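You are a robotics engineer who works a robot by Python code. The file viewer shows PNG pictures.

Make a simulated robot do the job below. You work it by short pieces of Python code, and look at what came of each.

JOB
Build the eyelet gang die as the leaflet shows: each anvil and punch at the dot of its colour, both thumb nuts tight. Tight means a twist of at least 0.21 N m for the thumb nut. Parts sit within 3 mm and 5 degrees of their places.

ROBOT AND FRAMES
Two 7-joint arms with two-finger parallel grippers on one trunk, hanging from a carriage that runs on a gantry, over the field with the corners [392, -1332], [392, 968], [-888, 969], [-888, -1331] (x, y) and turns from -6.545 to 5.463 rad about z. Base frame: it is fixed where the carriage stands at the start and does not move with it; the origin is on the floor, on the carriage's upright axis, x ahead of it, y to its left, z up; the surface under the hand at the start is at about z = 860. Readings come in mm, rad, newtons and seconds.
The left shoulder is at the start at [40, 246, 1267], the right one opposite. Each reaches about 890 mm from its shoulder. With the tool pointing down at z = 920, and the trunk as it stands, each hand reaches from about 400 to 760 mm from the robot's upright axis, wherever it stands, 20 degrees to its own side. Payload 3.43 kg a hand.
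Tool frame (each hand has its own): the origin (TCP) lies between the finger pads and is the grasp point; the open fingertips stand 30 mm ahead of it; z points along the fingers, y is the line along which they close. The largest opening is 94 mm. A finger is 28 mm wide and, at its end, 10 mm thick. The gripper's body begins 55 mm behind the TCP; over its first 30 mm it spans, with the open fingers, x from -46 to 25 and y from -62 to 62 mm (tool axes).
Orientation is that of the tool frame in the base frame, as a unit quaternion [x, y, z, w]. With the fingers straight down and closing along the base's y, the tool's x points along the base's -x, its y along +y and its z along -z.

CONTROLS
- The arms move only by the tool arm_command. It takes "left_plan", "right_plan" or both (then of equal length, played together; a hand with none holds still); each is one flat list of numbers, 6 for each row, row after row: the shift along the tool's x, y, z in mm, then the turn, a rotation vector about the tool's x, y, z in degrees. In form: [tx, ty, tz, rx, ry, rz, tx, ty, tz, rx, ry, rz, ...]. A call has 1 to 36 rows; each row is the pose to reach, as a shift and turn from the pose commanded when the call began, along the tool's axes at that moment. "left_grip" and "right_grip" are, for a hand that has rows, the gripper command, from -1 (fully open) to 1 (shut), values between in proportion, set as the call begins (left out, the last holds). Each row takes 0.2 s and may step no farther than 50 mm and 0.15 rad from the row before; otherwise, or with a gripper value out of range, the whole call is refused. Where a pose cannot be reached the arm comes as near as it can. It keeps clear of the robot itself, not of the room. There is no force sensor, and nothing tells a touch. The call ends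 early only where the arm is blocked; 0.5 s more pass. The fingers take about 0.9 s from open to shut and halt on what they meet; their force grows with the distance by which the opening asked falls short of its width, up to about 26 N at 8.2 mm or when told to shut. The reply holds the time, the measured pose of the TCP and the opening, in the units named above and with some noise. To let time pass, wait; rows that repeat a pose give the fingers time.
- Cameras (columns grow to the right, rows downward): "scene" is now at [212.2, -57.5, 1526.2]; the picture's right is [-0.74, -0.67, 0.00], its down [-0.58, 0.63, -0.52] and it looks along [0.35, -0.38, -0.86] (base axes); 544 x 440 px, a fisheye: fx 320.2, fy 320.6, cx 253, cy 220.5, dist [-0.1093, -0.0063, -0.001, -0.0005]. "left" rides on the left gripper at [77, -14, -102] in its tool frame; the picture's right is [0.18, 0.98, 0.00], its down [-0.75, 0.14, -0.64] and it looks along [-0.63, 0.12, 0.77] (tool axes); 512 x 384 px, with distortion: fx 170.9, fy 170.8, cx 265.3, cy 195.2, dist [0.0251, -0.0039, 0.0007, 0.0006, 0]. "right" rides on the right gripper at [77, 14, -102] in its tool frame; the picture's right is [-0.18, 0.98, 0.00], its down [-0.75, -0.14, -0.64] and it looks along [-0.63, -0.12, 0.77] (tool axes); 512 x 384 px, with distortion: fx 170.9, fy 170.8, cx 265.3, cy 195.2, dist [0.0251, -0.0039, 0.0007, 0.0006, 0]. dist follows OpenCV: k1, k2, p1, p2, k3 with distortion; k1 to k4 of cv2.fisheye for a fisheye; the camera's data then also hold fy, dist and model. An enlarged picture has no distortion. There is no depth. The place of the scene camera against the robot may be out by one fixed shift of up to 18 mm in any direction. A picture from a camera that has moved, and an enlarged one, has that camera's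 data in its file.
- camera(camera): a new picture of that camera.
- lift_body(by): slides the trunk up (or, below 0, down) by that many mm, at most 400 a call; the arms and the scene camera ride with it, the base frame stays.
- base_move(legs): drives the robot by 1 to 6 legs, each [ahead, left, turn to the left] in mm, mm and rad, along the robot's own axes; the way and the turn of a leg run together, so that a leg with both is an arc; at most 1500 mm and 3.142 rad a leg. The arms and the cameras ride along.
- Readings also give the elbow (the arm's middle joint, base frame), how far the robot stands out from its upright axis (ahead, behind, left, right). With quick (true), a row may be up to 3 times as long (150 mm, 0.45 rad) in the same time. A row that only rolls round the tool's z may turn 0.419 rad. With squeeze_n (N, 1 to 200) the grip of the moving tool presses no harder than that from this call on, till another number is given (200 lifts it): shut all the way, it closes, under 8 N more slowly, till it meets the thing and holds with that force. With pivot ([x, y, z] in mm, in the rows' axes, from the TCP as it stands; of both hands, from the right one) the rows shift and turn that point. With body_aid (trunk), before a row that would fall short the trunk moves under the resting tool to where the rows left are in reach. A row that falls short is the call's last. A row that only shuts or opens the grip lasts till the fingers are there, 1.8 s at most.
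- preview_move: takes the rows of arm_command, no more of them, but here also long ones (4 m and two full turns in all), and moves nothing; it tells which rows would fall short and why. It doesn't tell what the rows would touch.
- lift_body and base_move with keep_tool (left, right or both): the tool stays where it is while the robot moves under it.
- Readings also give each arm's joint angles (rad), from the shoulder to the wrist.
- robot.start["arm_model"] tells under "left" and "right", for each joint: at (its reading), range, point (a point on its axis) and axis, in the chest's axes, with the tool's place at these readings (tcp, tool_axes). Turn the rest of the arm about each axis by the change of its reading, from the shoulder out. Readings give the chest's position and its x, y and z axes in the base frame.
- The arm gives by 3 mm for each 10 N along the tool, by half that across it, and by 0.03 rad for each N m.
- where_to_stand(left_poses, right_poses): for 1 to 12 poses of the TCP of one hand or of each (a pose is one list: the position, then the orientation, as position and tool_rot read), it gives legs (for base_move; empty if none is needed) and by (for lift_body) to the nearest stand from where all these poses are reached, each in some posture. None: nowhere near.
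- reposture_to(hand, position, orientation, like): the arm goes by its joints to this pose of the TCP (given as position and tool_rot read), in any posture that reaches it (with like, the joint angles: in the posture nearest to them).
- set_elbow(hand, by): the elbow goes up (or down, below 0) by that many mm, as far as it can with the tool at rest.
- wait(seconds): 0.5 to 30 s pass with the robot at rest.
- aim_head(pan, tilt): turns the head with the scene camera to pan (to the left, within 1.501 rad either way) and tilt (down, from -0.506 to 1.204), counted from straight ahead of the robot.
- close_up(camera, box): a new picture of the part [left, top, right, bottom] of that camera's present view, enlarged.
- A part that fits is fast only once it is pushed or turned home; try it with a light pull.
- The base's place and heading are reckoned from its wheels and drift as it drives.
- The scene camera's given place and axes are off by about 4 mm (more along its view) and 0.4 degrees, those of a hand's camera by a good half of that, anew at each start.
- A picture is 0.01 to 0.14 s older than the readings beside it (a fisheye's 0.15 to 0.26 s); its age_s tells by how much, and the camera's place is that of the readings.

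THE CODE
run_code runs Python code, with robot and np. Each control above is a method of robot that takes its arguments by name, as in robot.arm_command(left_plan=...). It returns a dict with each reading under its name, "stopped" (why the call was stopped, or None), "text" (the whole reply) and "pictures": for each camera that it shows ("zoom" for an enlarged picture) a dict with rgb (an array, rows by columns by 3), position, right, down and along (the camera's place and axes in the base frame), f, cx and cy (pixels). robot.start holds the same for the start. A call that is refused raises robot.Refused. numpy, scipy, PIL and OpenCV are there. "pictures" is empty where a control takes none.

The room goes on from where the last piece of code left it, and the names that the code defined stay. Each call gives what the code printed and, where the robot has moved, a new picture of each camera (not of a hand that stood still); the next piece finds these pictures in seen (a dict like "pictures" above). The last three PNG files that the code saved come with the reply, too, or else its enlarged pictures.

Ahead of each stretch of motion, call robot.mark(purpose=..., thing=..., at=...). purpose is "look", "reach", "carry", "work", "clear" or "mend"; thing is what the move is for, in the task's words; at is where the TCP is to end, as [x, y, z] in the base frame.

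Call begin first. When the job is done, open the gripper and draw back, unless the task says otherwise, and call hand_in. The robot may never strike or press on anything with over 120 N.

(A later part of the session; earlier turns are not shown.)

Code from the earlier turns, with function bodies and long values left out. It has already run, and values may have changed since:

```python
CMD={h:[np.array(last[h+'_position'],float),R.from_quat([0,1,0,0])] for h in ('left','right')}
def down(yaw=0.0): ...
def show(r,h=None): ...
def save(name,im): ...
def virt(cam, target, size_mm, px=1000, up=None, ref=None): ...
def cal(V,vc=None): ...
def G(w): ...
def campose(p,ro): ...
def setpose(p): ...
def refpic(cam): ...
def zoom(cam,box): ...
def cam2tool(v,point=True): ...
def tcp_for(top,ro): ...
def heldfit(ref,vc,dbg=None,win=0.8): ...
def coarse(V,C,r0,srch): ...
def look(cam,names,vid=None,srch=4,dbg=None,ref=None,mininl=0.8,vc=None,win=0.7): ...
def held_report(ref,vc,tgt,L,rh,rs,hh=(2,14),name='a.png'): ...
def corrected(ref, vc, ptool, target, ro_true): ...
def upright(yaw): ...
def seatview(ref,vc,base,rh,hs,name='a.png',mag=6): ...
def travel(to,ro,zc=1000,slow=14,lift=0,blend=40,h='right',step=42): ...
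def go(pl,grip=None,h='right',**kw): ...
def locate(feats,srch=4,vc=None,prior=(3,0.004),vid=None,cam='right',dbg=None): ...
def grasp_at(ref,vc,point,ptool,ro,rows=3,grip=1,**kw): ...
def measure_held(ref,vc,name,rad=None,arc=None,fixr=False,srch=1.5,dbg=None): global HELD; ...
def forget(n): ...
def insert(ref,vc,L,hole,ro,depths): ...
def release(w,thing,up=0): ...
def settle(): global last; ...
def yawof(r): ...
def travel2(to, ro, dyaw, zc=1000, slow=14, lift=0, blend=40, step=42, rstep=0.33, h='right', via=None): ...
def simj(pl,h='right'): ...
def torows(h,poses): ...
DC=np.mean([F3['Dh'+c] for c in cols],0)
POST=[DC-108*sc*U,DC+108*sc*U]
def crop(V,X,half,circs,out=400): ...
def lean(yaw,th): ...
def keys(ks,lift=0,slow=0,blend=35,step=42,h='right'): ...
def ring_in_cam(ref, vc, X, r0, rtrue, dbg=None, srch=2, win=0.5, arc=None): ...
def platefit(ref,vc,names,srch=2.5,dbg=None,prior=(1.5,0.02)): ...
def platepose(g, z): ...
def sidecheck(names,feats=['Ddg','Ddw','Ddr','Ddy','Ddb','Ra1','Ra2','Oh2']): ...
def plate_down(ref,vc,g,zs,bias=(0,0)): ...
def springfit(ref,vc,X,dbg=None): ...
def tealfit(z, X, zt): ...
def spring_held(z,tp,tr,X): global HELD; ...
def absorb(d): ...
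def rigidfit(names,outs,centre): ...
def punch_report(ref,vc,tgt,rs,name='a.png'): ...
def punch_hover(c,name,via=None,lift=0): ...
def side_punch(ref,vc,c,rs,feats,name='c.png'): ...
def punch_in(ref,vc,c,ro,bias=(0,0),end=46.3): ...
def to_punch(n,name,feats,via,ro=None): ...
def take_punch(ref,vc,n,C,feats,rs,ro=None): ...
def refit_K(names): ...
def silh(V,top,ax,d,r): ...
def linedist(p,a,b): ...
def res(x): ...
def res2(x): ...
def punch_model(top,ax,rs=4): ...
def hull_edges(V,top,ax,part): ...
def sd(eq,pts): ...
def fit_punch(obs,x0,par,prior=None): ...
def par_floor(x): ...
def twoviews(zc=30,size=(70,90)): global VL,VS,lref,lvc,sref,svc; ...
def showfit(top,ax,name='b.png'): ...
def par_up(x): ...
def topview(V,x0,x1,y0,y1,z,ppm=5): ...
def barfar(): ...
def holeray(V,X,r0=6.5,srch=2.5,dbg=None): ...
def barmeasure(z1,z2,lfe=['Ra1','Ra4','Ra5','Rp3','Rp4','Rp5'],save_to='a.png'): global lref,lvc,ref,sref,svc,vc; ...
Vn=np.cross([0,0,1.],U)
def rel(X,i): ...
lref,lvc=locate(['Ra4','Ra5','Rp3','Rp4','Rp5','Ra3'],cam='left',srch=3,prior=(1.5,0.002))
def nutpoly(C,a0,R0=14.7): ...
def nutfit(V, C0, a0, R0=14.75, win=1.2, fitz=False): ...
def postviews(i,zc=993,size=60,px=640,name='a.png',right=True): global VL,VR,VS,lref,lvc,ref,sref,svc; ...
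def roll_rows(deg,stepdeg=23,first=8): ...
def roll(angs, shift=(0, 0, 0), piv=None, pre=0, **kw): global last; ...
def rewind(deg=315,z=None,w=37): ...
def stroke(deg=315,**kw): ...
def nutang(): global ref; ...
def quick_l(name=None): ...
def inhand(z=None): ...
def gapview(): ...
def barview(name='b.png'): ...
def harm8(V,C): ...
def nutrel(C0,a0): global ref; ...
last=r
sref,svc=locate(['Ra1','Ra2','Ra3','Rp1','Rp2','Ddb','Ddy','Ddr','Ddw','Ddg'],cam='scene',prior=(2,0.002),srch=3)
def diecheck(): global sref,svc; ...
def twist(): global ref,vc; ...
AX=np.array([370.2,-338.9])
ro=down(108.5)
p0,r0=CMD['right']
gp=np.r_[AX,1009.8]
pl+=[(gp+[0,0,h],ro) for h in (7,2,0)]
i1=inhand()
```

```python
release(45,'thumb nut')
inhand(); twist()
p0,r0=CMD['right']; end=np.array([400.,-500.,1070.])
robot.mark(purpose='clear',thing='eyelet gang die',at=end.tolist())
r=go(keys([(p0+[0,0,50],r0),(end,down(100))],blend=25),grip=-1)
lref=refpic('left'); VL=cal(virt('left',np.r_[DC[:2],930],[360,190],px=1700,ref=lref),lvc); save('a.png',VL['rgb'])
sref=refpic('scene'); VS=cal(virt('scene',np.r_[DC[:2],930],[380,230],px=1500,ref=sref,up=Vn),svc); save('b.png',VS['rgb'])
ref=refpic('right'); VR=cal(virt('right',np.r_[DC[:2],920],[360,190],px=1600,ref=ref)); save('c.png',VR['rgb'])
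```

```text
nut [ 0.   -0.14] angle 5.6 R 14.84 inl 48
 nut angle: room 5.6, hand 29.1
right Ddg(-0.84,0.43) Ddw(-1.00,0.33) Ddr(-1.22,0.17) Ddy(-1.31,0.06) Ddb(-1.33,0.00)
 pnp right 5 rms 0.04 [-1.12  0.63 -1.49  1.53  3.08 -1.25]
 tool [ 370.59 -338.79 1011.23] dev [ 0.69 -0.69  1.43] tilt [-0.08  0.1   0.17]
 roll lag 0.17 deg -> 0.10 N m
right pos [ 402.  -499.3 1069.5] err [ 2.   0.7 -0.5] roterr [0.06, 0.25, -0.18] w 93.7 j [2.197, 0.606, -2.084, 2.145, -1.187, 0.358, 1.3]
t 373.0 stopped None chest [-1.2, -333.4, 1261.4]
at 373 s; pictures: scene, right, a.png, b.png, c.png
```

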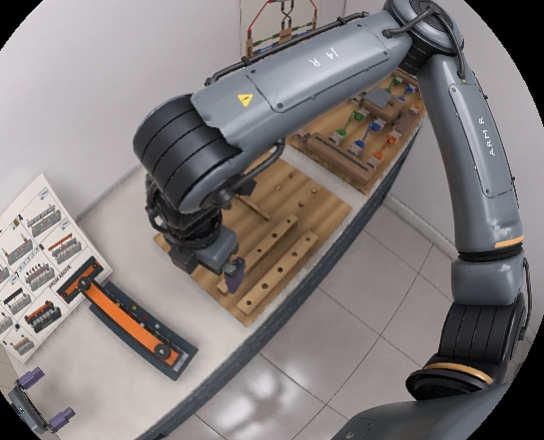

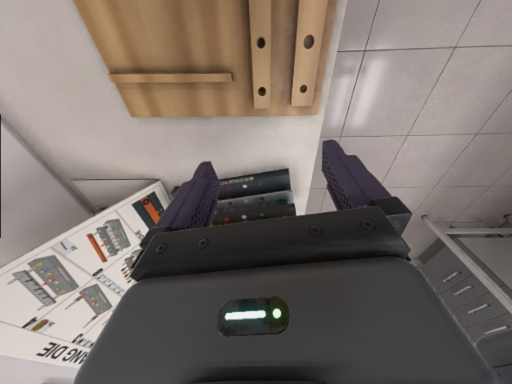

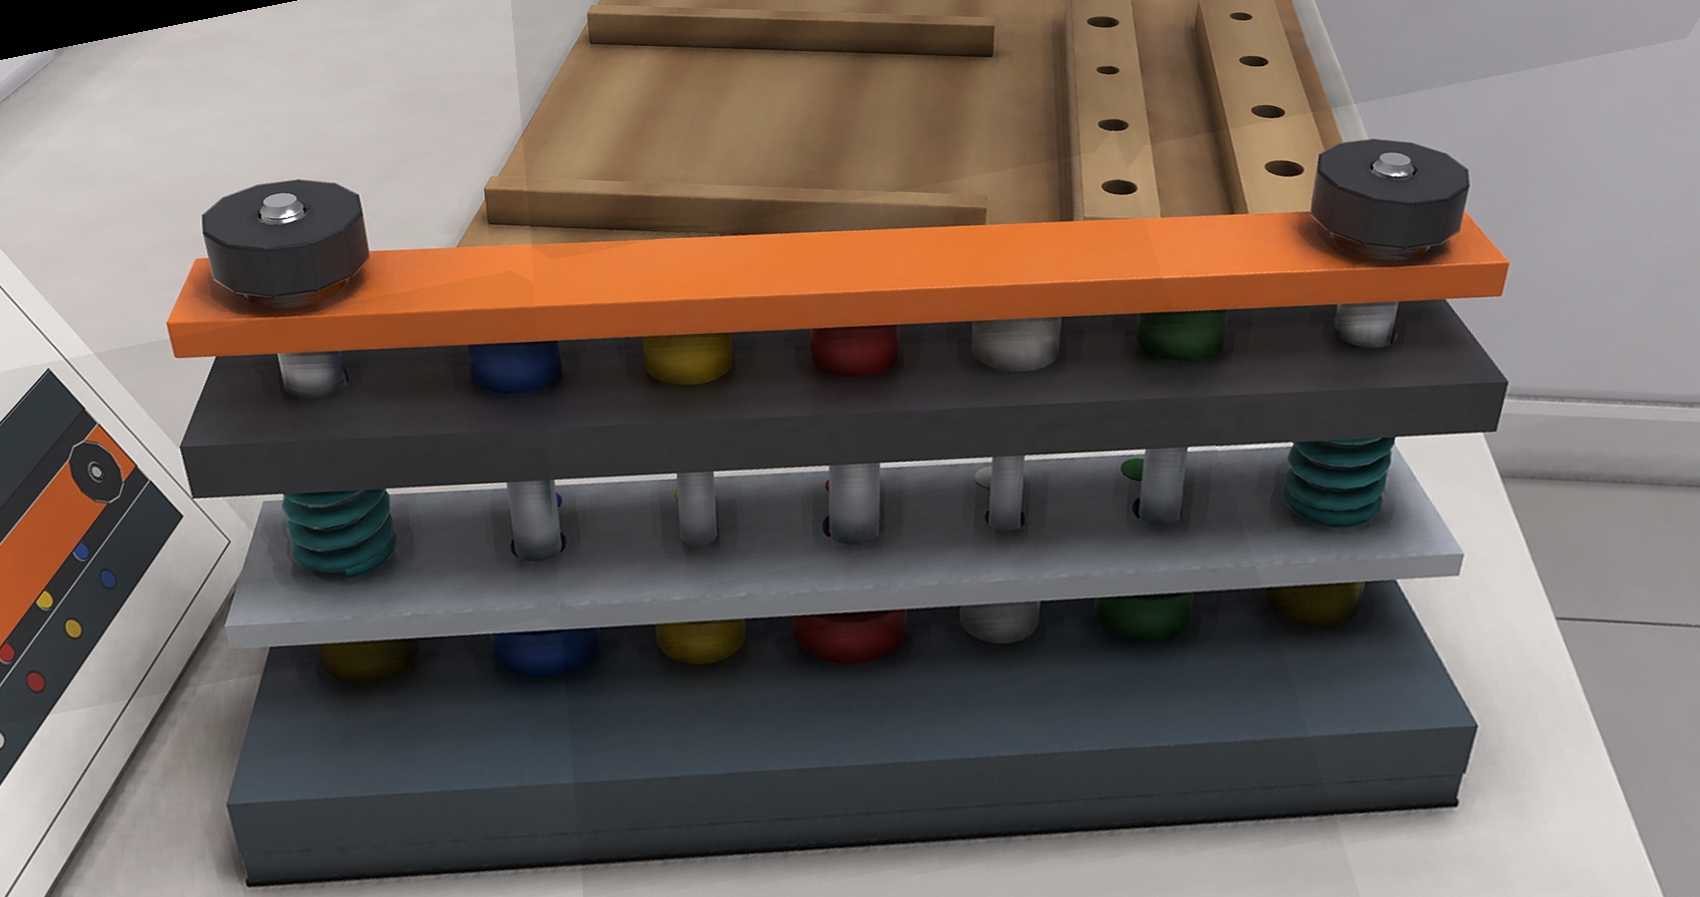

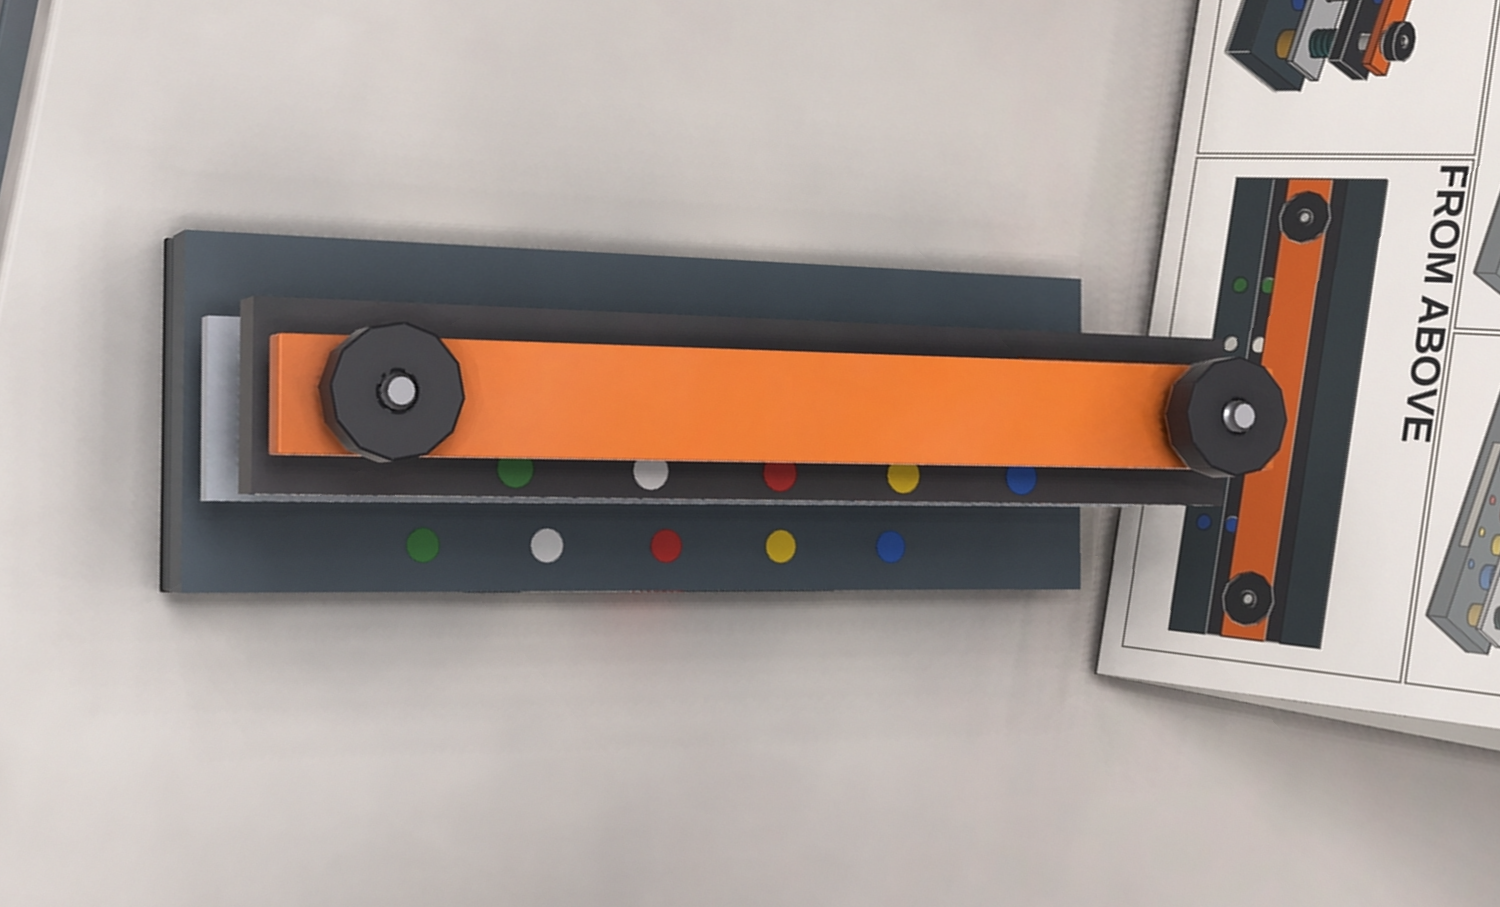

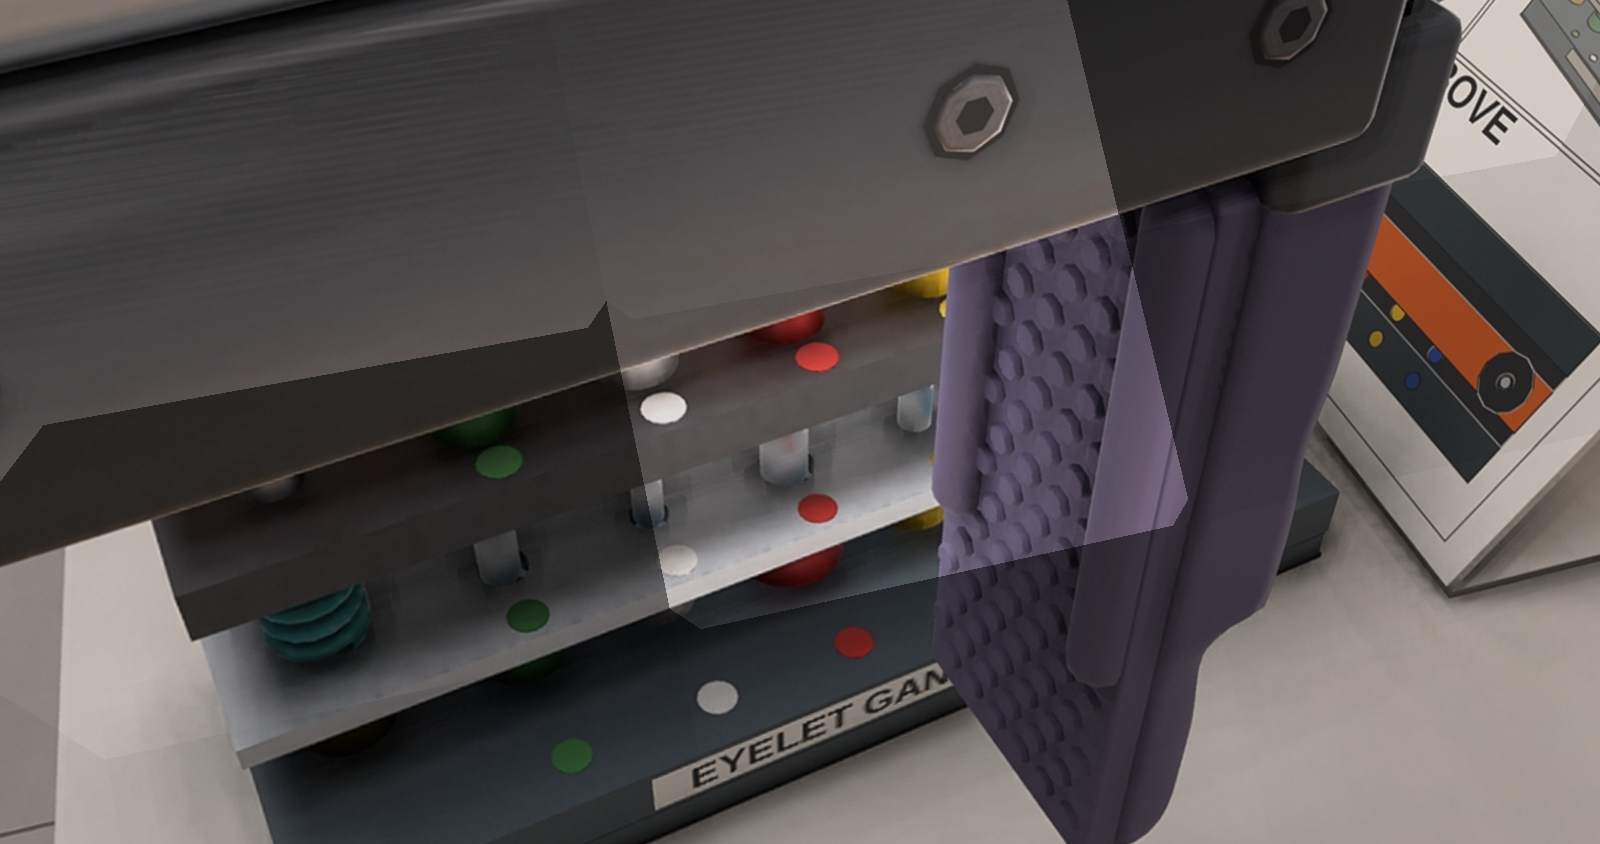

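```python
diecheck()
for i,a0 in ((0,5.6),(1,7.2)):
    X=np.r_[POST[i][:2],989.4]; V=cal(virt('scene',X,70,px=700,ref=sref),svc); C,a,Rn=nutfit(V,X+[0.4,0.7,0],a0)
V=cal(virt('scene',[730,-215,930],[420,330],px=1500,ref=sref),svc); save('a.png',V['rgb'])
```

```text
scene Ra1(-0.07,0.71) Ra2(-0.07,0.76) Ra3(-0.06,0.82) Rp1(-0.08,0.43)! Rp2(-0.28,0.54)!
 pnp scene 3 rms 0.01 [ 0.29 -0.42 -0.14  0.28  0.23 -0.04]
scene Ddg(0.49,0.68) Ddw(0.51,0.65) Ddr(0.47,0.63) Ddy(0.54,0.62) Ddb(0.57,0.62)
die turned -0.03 deg, side shift 0.54
 nut [ 0.02 -0.03] angle 5.9 R 15.02 inl 48
 nut [ 0.1  -0.22] angle 8.2 R 14.98 inl 34
at 373 s; pictures: a.png
```

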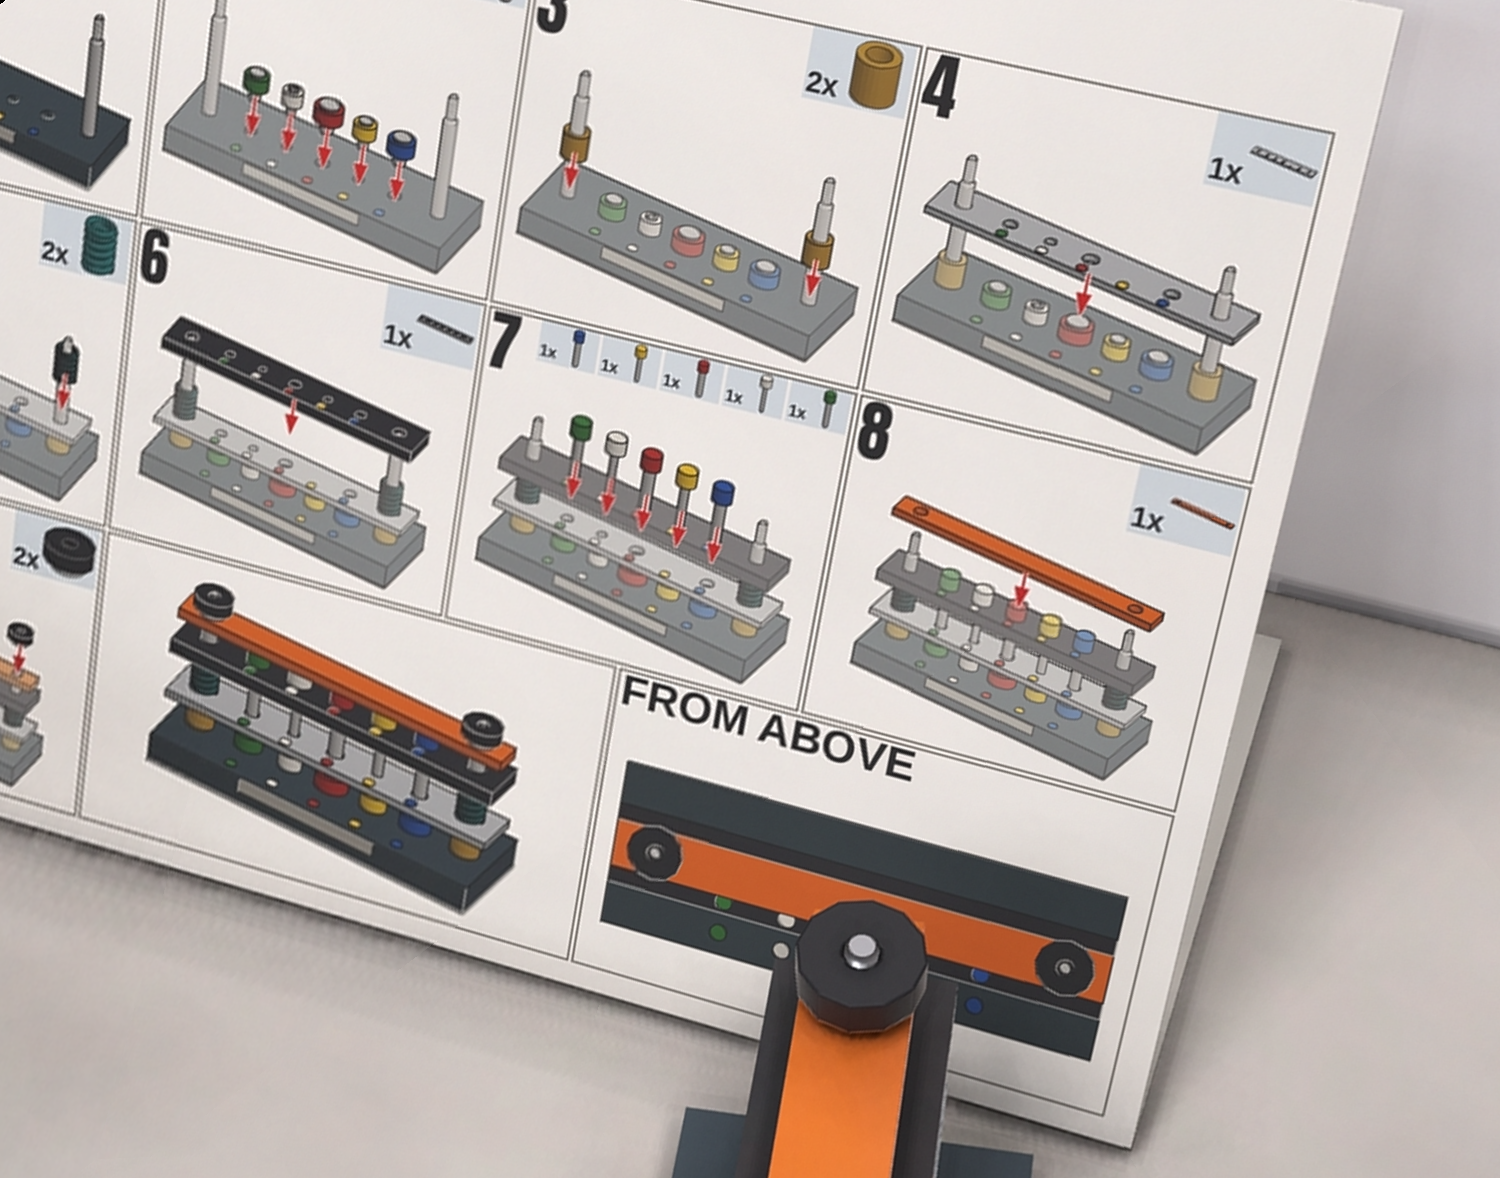

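Request:
hand_in()

```text
Handed in.
```

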